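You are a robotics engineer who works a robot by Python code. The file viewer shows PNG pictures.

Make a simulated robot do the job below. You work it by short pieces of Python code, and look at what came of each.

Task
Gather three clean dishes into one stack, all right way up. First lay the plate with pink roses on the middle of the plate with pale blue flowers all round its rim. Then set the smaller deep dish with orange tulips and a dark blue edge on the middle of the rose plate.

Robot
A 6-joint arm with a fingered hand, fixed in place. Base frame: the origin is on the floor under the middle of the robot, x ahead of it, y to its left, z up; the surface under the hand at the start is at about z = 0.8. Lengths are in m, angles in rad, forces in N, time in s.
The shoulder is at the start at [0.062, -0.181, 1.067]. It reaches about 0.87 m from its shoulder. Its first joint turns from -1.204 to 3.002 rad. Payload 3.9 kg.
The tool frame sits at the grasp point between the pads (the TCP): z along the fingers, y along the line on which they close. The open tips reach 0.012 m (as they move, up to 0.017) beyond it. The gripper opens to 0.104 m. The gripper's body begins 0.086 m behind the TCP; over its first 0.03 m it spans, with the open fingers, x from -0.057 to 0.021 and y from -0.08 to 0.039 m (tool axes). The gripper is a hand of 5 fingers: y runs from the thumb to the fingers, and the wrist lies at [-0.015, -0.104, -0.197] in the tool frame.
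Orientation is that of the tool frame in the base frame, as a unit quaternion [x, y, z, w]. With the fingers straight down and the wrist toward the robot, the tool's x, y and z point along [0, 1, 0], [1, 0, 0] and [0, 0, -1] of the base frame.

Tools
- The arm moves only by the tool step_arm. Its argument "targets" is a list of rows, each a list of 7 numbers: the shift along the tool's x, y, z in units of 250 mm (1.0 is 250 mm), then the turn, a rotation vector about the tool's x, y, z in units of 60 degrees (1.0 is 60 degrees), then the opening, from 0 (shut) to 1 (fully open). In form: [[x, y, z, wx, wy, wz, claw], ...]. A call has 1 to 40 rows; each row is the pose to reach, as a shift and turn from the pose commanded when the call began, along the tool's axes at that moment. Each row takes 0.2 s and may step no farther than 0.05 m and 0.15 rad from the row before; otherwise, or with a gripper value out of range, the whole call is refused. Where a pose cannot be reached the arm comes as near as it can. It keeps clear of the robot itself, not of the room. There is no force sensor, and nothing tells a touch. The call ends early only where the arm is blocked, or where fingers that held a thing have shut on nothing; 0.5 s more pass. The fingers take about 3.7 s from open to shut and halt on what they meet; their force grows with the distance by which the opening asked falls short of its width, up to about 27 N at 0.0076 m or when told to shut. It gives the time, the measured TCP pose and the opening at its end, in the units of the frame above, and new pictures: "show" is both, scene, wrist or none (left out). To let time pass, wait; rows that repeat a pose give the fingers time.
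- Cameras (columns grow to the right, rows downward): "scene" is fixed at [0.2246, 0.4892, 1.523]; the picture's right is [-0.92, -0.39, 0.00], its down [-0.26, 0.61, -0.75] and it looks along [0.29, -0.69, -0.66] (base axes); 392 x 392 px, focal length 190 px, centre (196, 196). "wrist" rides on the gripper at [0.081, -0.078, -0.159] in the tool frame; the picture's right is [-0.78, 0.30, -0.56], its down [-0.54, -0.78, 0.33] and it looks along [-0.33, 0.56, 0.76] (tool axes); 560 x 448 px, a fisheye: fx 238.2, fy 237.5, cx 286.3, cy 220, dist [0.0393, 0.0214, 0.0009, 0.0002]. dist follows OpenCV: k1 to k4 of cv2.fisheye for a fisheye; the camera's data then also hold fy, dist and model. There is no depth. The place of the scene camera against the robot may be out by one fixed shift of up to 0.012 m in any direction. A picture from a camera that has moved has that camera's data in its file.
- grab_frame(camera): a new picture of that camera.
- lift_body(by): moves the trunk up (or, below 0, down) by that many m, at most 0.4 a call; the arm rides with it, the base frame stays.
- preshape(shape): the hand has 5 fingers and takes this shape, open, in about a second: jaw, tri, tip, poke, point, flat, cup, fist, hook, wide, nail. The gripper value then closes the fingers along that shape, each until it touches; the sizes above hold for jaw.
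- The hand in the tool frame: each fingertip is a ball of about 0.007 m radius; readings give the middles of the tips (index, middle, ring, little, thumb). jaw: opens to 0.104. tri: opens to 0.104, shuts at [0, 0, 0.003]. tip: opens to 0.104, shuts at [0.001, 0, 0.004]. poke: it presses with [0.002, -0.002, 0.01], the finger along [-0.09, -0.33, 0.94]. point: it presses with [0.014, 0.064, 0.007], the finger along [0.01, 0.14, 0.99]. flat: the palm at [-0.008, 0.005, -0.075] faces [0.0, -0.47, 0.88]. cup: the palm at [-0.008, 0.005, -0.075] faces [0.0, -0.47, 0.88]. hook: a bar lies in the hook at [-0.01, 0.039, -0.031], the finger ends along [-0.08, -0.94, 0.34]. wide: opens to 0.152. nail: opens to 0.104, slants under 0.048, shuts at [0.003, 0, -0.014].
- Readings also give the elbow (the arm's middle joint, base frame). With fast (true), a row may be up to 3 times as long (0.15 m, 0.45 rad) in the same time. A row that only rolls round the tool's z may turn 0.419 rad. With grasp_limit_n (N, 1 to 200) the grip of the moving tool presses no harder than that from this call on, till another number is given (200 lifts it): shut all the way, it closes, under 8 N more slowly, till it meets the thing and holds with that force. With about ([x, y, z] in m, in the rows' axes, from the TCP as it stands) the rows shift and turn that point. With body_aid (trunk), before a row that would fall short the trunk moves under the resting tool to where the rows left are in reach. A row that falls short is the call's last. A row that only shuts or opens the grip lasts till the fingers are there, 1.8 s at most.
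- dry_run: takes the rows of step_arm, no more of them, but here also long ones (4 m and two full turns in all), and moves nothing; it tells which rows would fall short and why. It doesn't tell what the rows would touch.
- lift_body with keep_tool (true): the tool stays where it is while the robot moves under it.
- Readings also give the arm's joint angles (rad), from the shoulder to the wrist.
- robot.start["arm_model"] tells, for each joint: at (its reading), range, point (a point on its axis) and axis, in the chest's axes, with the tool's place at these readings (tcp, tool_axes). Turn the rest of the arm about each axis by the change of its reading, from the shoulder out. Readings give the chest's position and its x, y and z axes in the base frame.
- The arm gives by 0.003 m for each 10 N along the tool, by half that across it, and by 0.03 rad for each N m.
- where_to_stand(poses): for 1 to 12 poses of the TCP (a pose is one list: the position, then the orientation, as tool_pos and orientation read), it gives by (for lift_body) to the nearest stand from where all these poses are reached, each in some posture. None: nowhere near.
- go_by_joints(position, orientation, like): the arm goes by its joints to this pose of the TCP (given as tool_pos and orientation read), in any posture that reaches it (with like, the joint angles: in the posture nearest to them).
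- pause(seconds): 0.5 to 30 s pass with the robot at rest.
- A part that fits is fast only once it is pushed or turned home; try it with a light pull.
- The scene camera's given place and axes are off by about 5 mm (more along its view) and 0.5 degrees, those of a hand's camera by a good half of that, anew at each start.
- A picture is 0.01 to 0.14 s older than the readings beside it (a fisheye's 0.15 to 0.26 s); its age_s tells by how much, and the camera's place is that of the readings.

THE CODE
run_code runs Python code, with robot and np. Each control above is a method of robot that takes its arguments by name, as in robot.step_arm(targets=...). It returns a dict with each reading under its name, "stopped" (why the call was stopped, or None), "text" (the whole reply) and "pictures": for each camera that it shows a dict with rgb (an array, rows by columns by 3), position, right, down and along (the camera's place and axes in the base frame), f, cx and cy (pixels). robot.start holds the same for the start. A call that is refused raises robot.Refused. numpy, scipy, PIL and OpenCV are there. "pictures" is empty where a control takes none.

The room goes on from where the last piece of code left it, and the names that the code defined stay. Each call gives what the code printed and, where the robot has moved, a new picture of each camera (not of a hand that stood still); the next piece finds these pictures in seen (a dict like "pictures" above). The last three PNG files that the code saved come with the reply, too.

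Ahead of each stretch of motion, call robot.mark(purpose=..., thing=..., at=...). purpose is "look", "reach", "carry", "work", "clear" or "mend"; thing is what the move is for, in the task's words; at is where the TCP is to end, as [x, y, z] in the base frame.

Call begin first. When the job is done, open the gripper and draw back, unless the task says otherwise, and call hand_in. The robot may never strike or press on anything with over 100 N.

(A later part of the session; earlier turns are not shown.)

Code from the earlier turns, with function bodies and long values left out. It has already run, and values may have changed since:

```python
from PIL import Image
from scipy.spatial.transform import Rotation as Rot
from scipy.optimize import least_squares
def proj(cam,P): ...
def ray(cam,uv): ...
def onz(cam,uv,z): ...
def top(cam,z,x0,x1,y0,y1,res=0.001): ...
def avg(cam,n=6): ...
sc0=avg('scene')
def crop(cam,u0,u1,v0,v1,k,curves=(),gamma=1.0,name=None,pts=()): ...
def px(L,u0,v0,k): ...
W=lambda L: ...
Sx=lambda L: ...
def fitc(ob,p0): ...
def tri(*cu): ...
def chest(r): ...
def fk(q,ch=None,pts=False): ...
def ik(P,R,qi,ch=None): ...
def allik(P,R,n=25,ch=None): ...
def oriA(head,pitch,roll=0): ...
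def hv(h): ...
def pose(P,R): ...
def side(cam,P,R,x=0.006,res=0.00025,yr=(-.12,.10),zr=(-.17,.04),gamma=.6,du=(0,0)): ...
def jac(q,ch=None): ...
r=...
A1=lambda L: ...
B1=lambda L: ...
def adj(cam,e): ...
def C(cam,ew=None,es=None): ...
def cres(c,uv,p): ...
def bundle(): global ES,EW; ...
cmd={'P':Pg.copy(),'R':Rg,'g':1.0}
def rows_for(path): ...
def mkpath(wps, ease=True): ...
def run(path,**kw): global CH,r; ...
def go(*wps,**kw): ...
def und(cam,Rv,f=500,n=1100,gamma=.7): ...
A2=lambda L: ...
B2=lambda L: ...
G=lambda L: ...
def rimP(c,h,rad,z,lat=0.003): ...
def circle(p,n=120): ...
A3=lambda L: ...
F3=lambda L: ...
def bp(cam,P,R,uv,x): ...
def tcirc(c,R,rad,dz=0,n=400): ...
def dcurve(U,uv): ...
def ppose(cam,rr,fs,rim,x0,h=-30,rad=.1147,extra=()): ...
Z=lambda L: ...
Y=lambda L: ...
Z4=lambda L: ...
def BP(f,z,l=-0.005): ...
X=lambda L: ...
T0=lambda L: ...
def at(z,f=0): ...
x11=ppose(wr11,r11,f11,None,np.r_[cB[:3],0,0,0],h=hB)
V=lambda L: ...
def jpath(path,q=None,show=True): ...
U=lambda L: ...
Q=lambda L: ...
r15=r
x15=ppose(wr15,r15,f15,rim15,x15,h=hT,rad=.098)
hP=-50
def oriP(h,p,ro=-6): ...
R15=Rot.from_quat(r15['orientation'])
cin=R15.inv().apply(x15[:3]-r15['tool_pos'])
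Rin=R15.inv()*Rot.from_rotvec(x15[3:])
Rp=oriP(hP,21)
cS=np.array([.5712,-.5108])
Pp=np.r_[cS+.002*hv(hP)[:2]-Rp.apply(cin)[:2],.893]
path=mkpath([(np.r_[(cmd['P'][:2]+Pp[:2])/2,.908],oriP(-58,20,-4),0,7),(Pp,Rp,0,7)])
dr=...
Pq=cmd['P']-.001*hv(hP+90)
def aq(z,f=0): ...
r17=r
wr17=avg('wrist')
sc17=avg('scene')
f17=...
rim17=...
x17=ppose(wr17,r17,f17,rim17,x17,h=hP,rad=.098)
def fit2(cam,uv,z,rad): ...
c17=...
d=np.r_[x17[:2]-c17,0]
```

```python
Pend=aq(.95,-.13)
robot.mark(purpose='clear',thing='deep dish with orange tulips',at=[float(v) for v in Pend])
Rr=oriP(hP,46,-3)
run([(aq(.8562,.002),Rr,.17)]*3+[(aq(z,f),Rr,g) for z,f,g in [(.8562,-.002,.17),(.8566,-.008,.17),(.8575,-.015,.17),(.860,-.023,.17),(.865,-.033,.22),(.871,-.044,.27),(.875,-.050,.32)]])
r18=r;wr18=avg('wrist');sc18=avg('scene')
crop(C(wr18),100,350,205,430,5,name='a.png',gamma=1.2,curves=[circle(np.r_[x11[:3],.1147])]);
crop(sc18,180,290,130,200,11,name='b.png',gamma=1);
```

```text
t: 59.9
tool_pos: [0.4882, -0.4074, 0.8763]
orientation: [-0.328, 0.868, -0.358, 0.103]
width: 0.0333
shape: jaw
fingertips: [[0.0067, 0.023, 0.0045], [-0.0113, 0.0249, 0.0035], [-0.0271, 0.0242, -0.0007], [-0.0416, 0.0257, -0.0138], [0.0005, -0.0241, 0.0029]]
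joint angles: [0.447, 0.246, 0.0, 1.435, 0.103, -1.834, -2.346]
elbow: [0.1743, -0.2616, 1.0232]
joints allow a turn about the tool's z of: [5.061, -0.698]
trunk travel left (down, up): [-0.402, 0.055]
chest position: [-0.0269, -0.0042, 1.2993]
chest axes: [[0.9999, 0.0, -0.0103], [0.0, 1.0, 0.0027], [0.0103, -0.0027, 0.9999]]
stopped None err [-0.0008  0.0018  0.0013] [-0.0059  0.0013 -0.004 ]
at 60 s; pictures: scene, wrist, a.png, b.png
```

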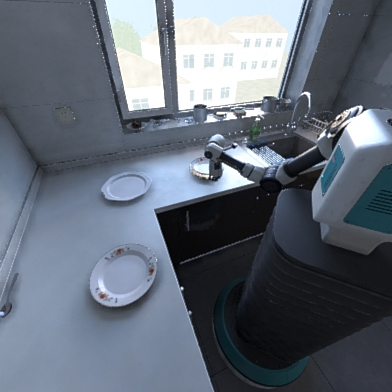

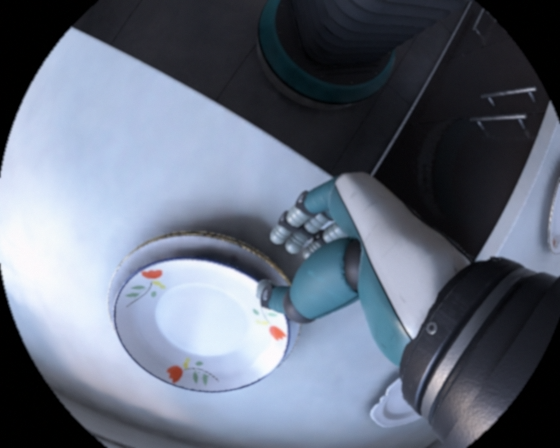

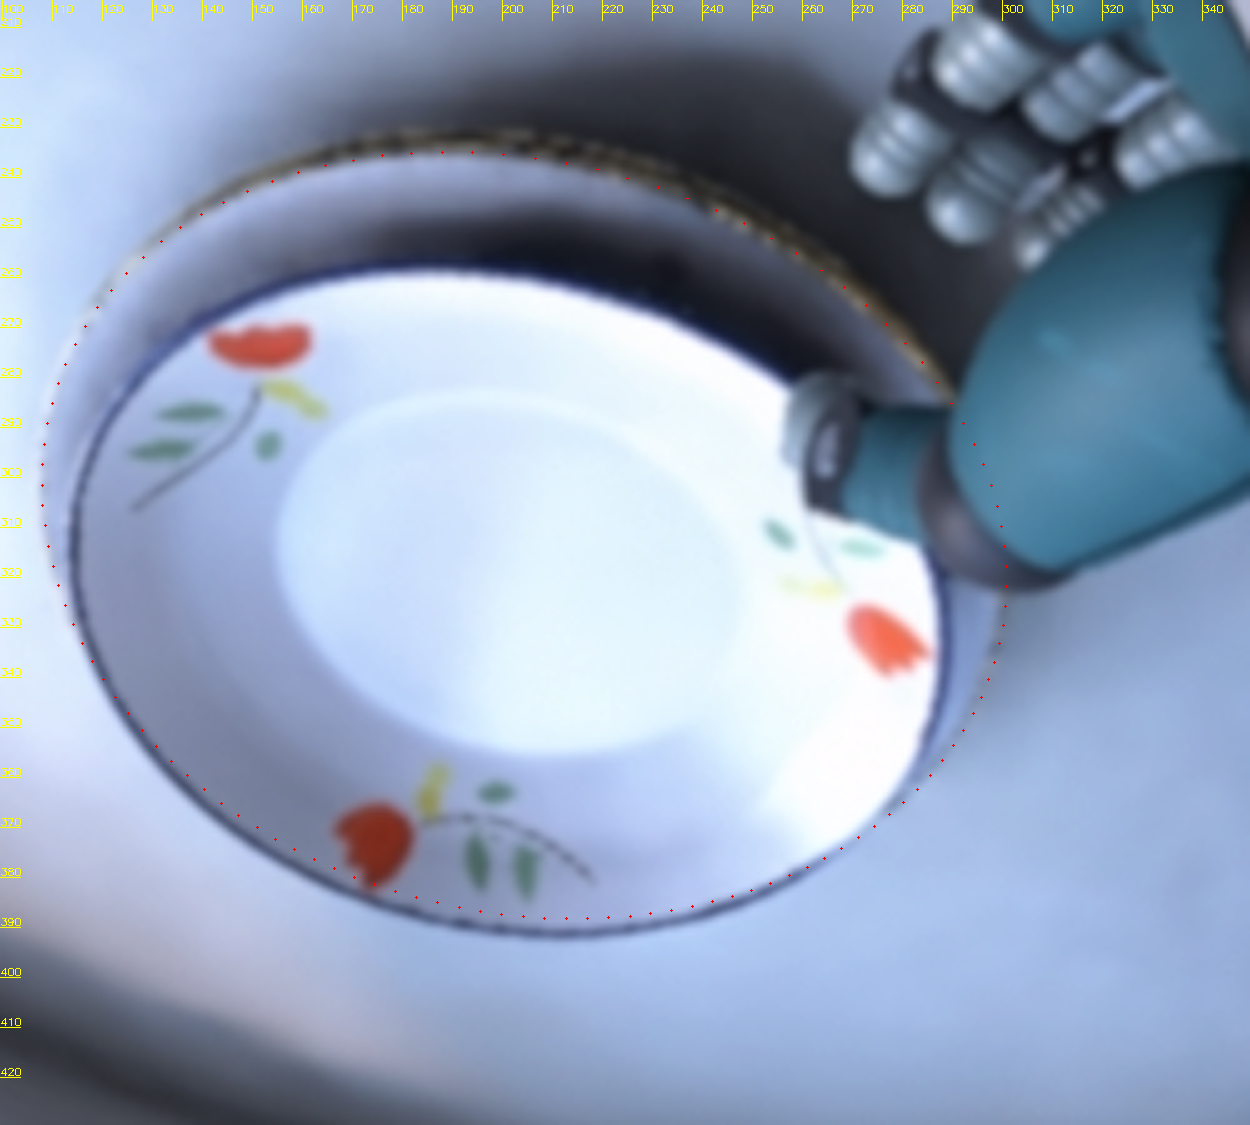

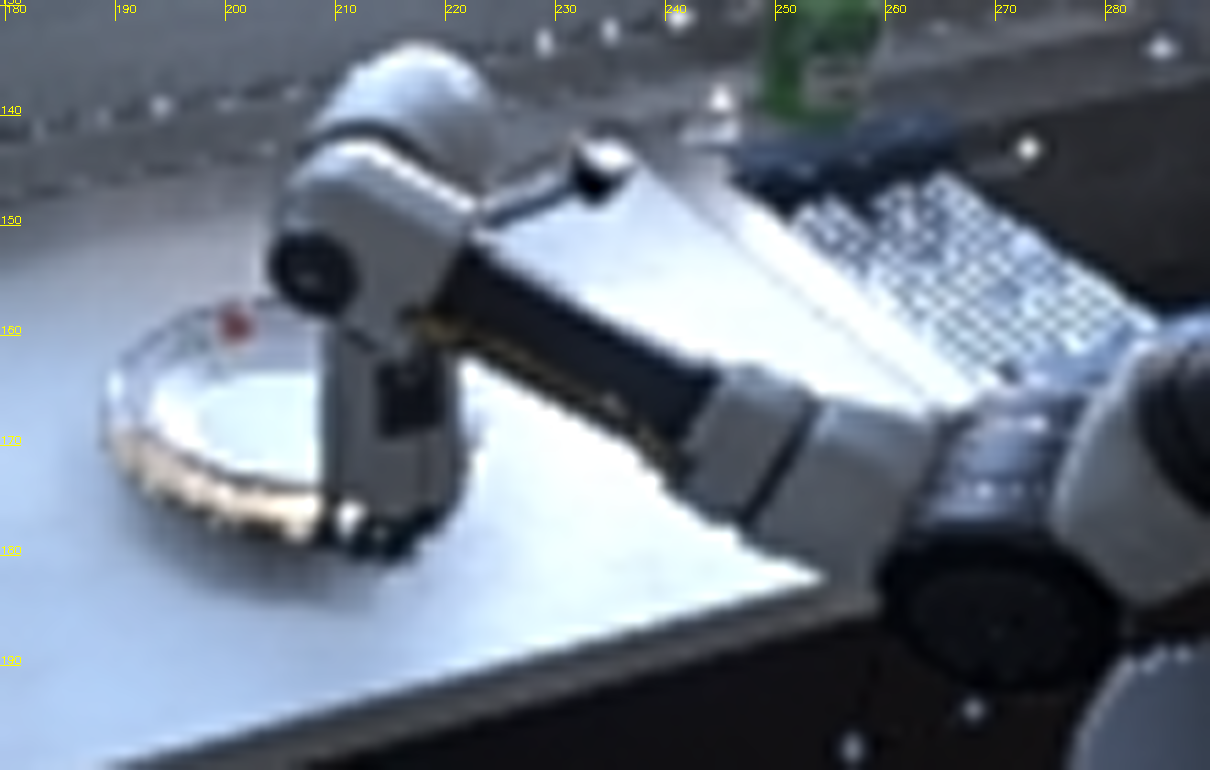

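```python
Q2=lambda L:px(L,100,205,5)
f18={k:Q2([u])[0] for k,u in dict(t1=(496,793),t2=(375,842),t3=(885,638),t4=(779,535),t5=(477,862),t6=(526,870),u1=(268,445),u2=(262,347),u5=(191,412),u6=(163,451),t8=(861,548)).items()}
rim18=Q2([(73,540),(88,445),(140,365),(230,300),(330,271),(430,265),(540,274),(650,305),(760,363),(930,555),(946,640),(928,740),(830,870),(710,918),(570,934),(430,917),(300,872),(180,778),(100,660)])
x18=ppose(wr18,r18,f18,rim18,x17,h=hP,rad=.098)
c18=fit2(wr18,Q2([(42,500),(52,400),(95,305),(160,238),(240,186),(330,158),(440,147),(540,153),(640,178),(730,215),(820,265),(890,325),(935,375),(1001,630),(985,690)]),.835,.1147)
d=np.r_[x18[:2]-c18,0];print(d@hv(hP),d@hv(hP+90))
if np.linalg.norm(d)<.006:
    Pend=np.array([.43,-.37,.95])
    path=mkpath([(Pend,oriA(-42,22),1.0,12)])
    jpath(path[::3]+path[-1:])
    dr=robot.dry_run(targets=rows_for(path));print(dr['text'])
    if 'every row is in reach' in dr['text']:
        robot.mark(purpose='clear',thing='deep dish with orange tulips',at=[float(v) for v in Pend])
        run(path)
        wr19=avg('wrist');sc19=avg('scene')
        crop(C(wr19),100,320,170,350,6,name='a.png',gamma=1.4);
        Image.fromarray(np.vstack([crop(s,90,310,105,205,6) for s in (sc0,sc19)])).save('c.png')
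```

```text
centre [ 0.5699 -0.5112  0.8537] droop 0.3 left-down -1.3 yaw 9.0 rms 0.44
tip depth [-0.0476 -0.0504 -0.0551 -0.0686 -0.0149] tip h [0.0032 0.0012 0.0035 0.0107 0.0365]
lowest foot 0.8277375999182685 lowest rim 0.8514230851839456
[ 0.5707 -0.5109] 0.0003 [ 0.5711 -0.5111  0.1151]
-0.00026529348304634007 -0.0008333019012595675
[ 0.4878 -0.4084  0.8765] [ 0.44  0.25  0.    1.43  0.1  -1.81 -2.35] step 0.02 err 0.0 smin 0.118
[ 0.4737 -0.399   0.8944] [ 0.34  0.23  0.    1.61  0.03 -1.81 -2.36] step 0.19 err 0.0 smin 0.123
[ 0.4522 -0.3847  0.9218] [ 0.21  0.18  0.    1.84 -0.1  -1.78 -2.4 ] step 0.23 err 0.0 smin 0.113
[ 0.4344 -0.3729  0.9444] [ 0.11  0.12  0.    2.   -0.23 -1.71 -2.46] step 0.15 err 0.0 smin 0.106
[ 0.43 -0.37  0.95] [ 0.08  0.1   0.    2.03 -0.26 -1.69 -2.48] step 0.03 err 0.0 smin 0.104
every row is in reach
fingertips at the last pose, as now bent (base frame): [[0.423, -0.37, 0.928], [0.434, -0.357, 0.928], [0.442, -0.343, 0.929], [0.442, -0.323, 0.932], [0.439, -0.377, 0.972]]
t: 63.4
tool_pos: [0.4309, -0.3689, 0.9515]
orientation: [-0.34, 0.758, -0.509, 0.225]
width: 0.1025
shape: jaw
fingertips: [[0.0064, 0.0588, 0.0025], [-0.0113, 0.0587, 0.0037], [-0.0277, 0.0593, 0.0009], [-0.0419, 0.0543, -0.0164], [-0.0009, -0.0578, 0.0025]]
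joint angles: [0.093, 0.093, 0.0, 2.037, -0.267, -1.712, -2.492]
elbow: [0.0686, -0.2138, 0.9759]
joints allow a turn about the tool's z of: [1.571, -0.524]
trunk travel left (down, up): [-0.402, 0.055]
chest position: [-0.0276, -0.0038, 1.2986]
chest axes: [[1.0, 0.0, -0.0095], [0.0, 1.0, 0.0022], [0.0095, -0.0022, 1.0]]
stopped None err [0.0009 0.0011 0.0015] [-0.0064 -0.0001 -0.0055]
at 63 s; pictures: scene, wrist, a.png, c.png
```

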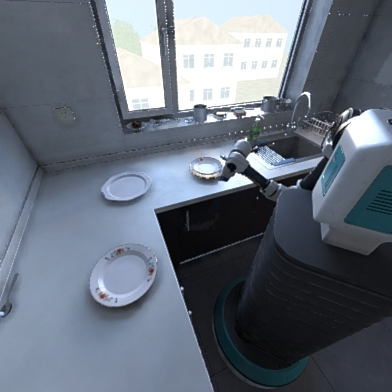

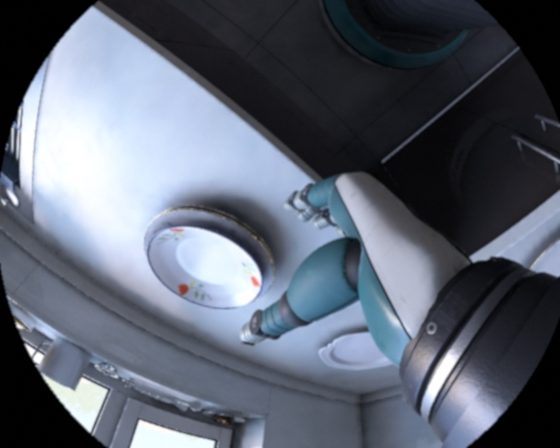

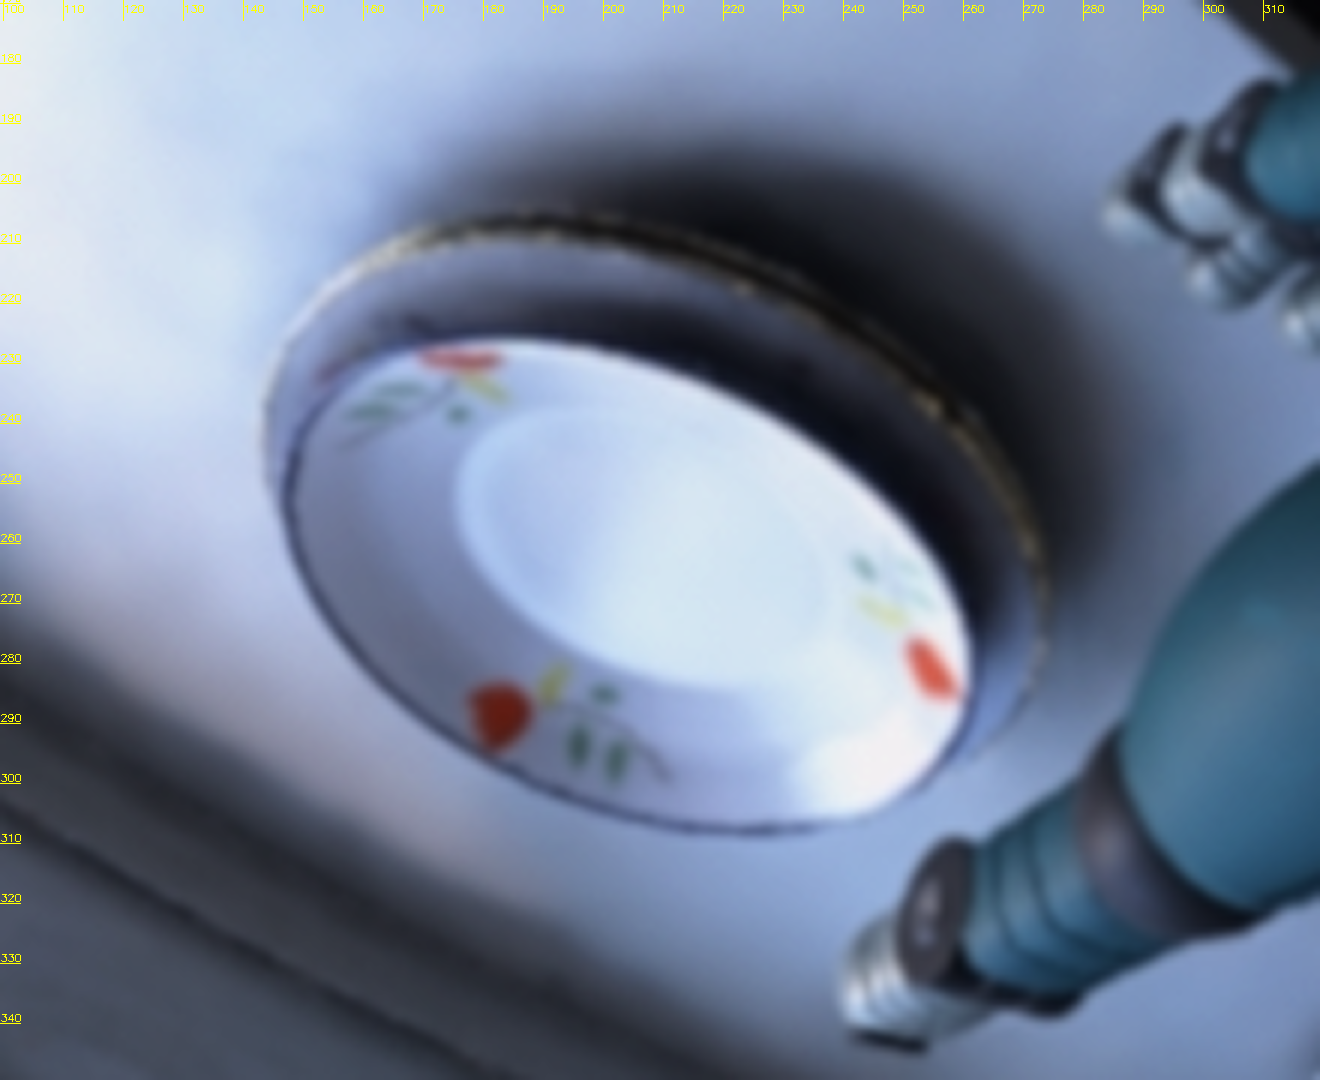

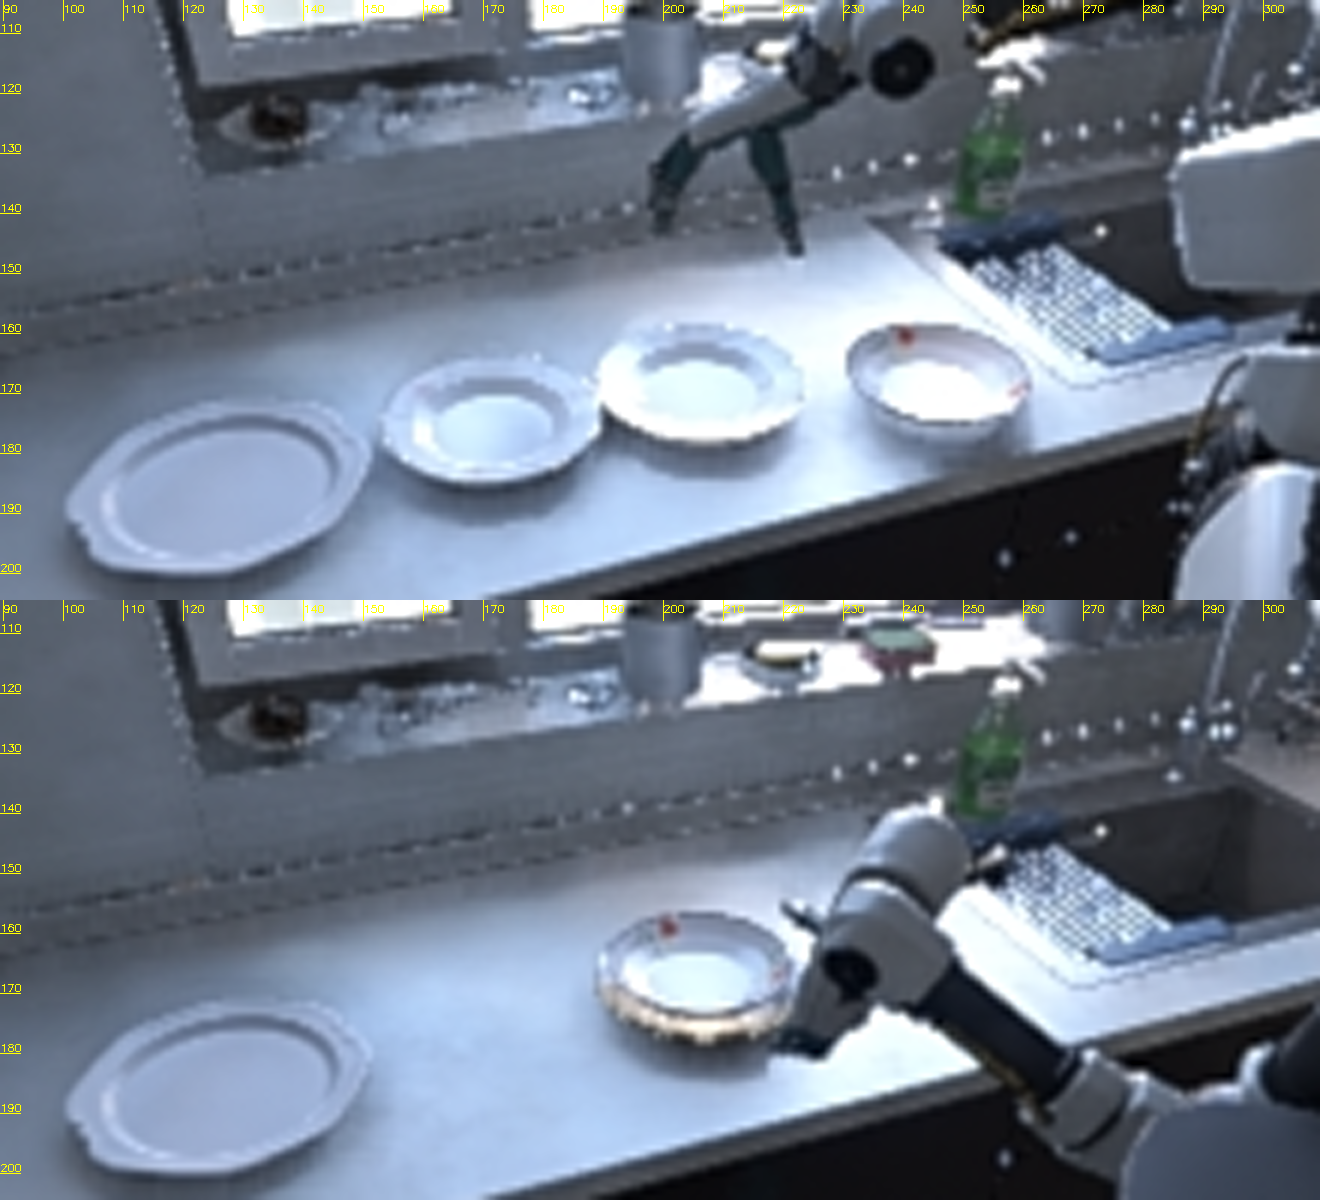

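Request:
hand_in()

```text
Handed in.
```

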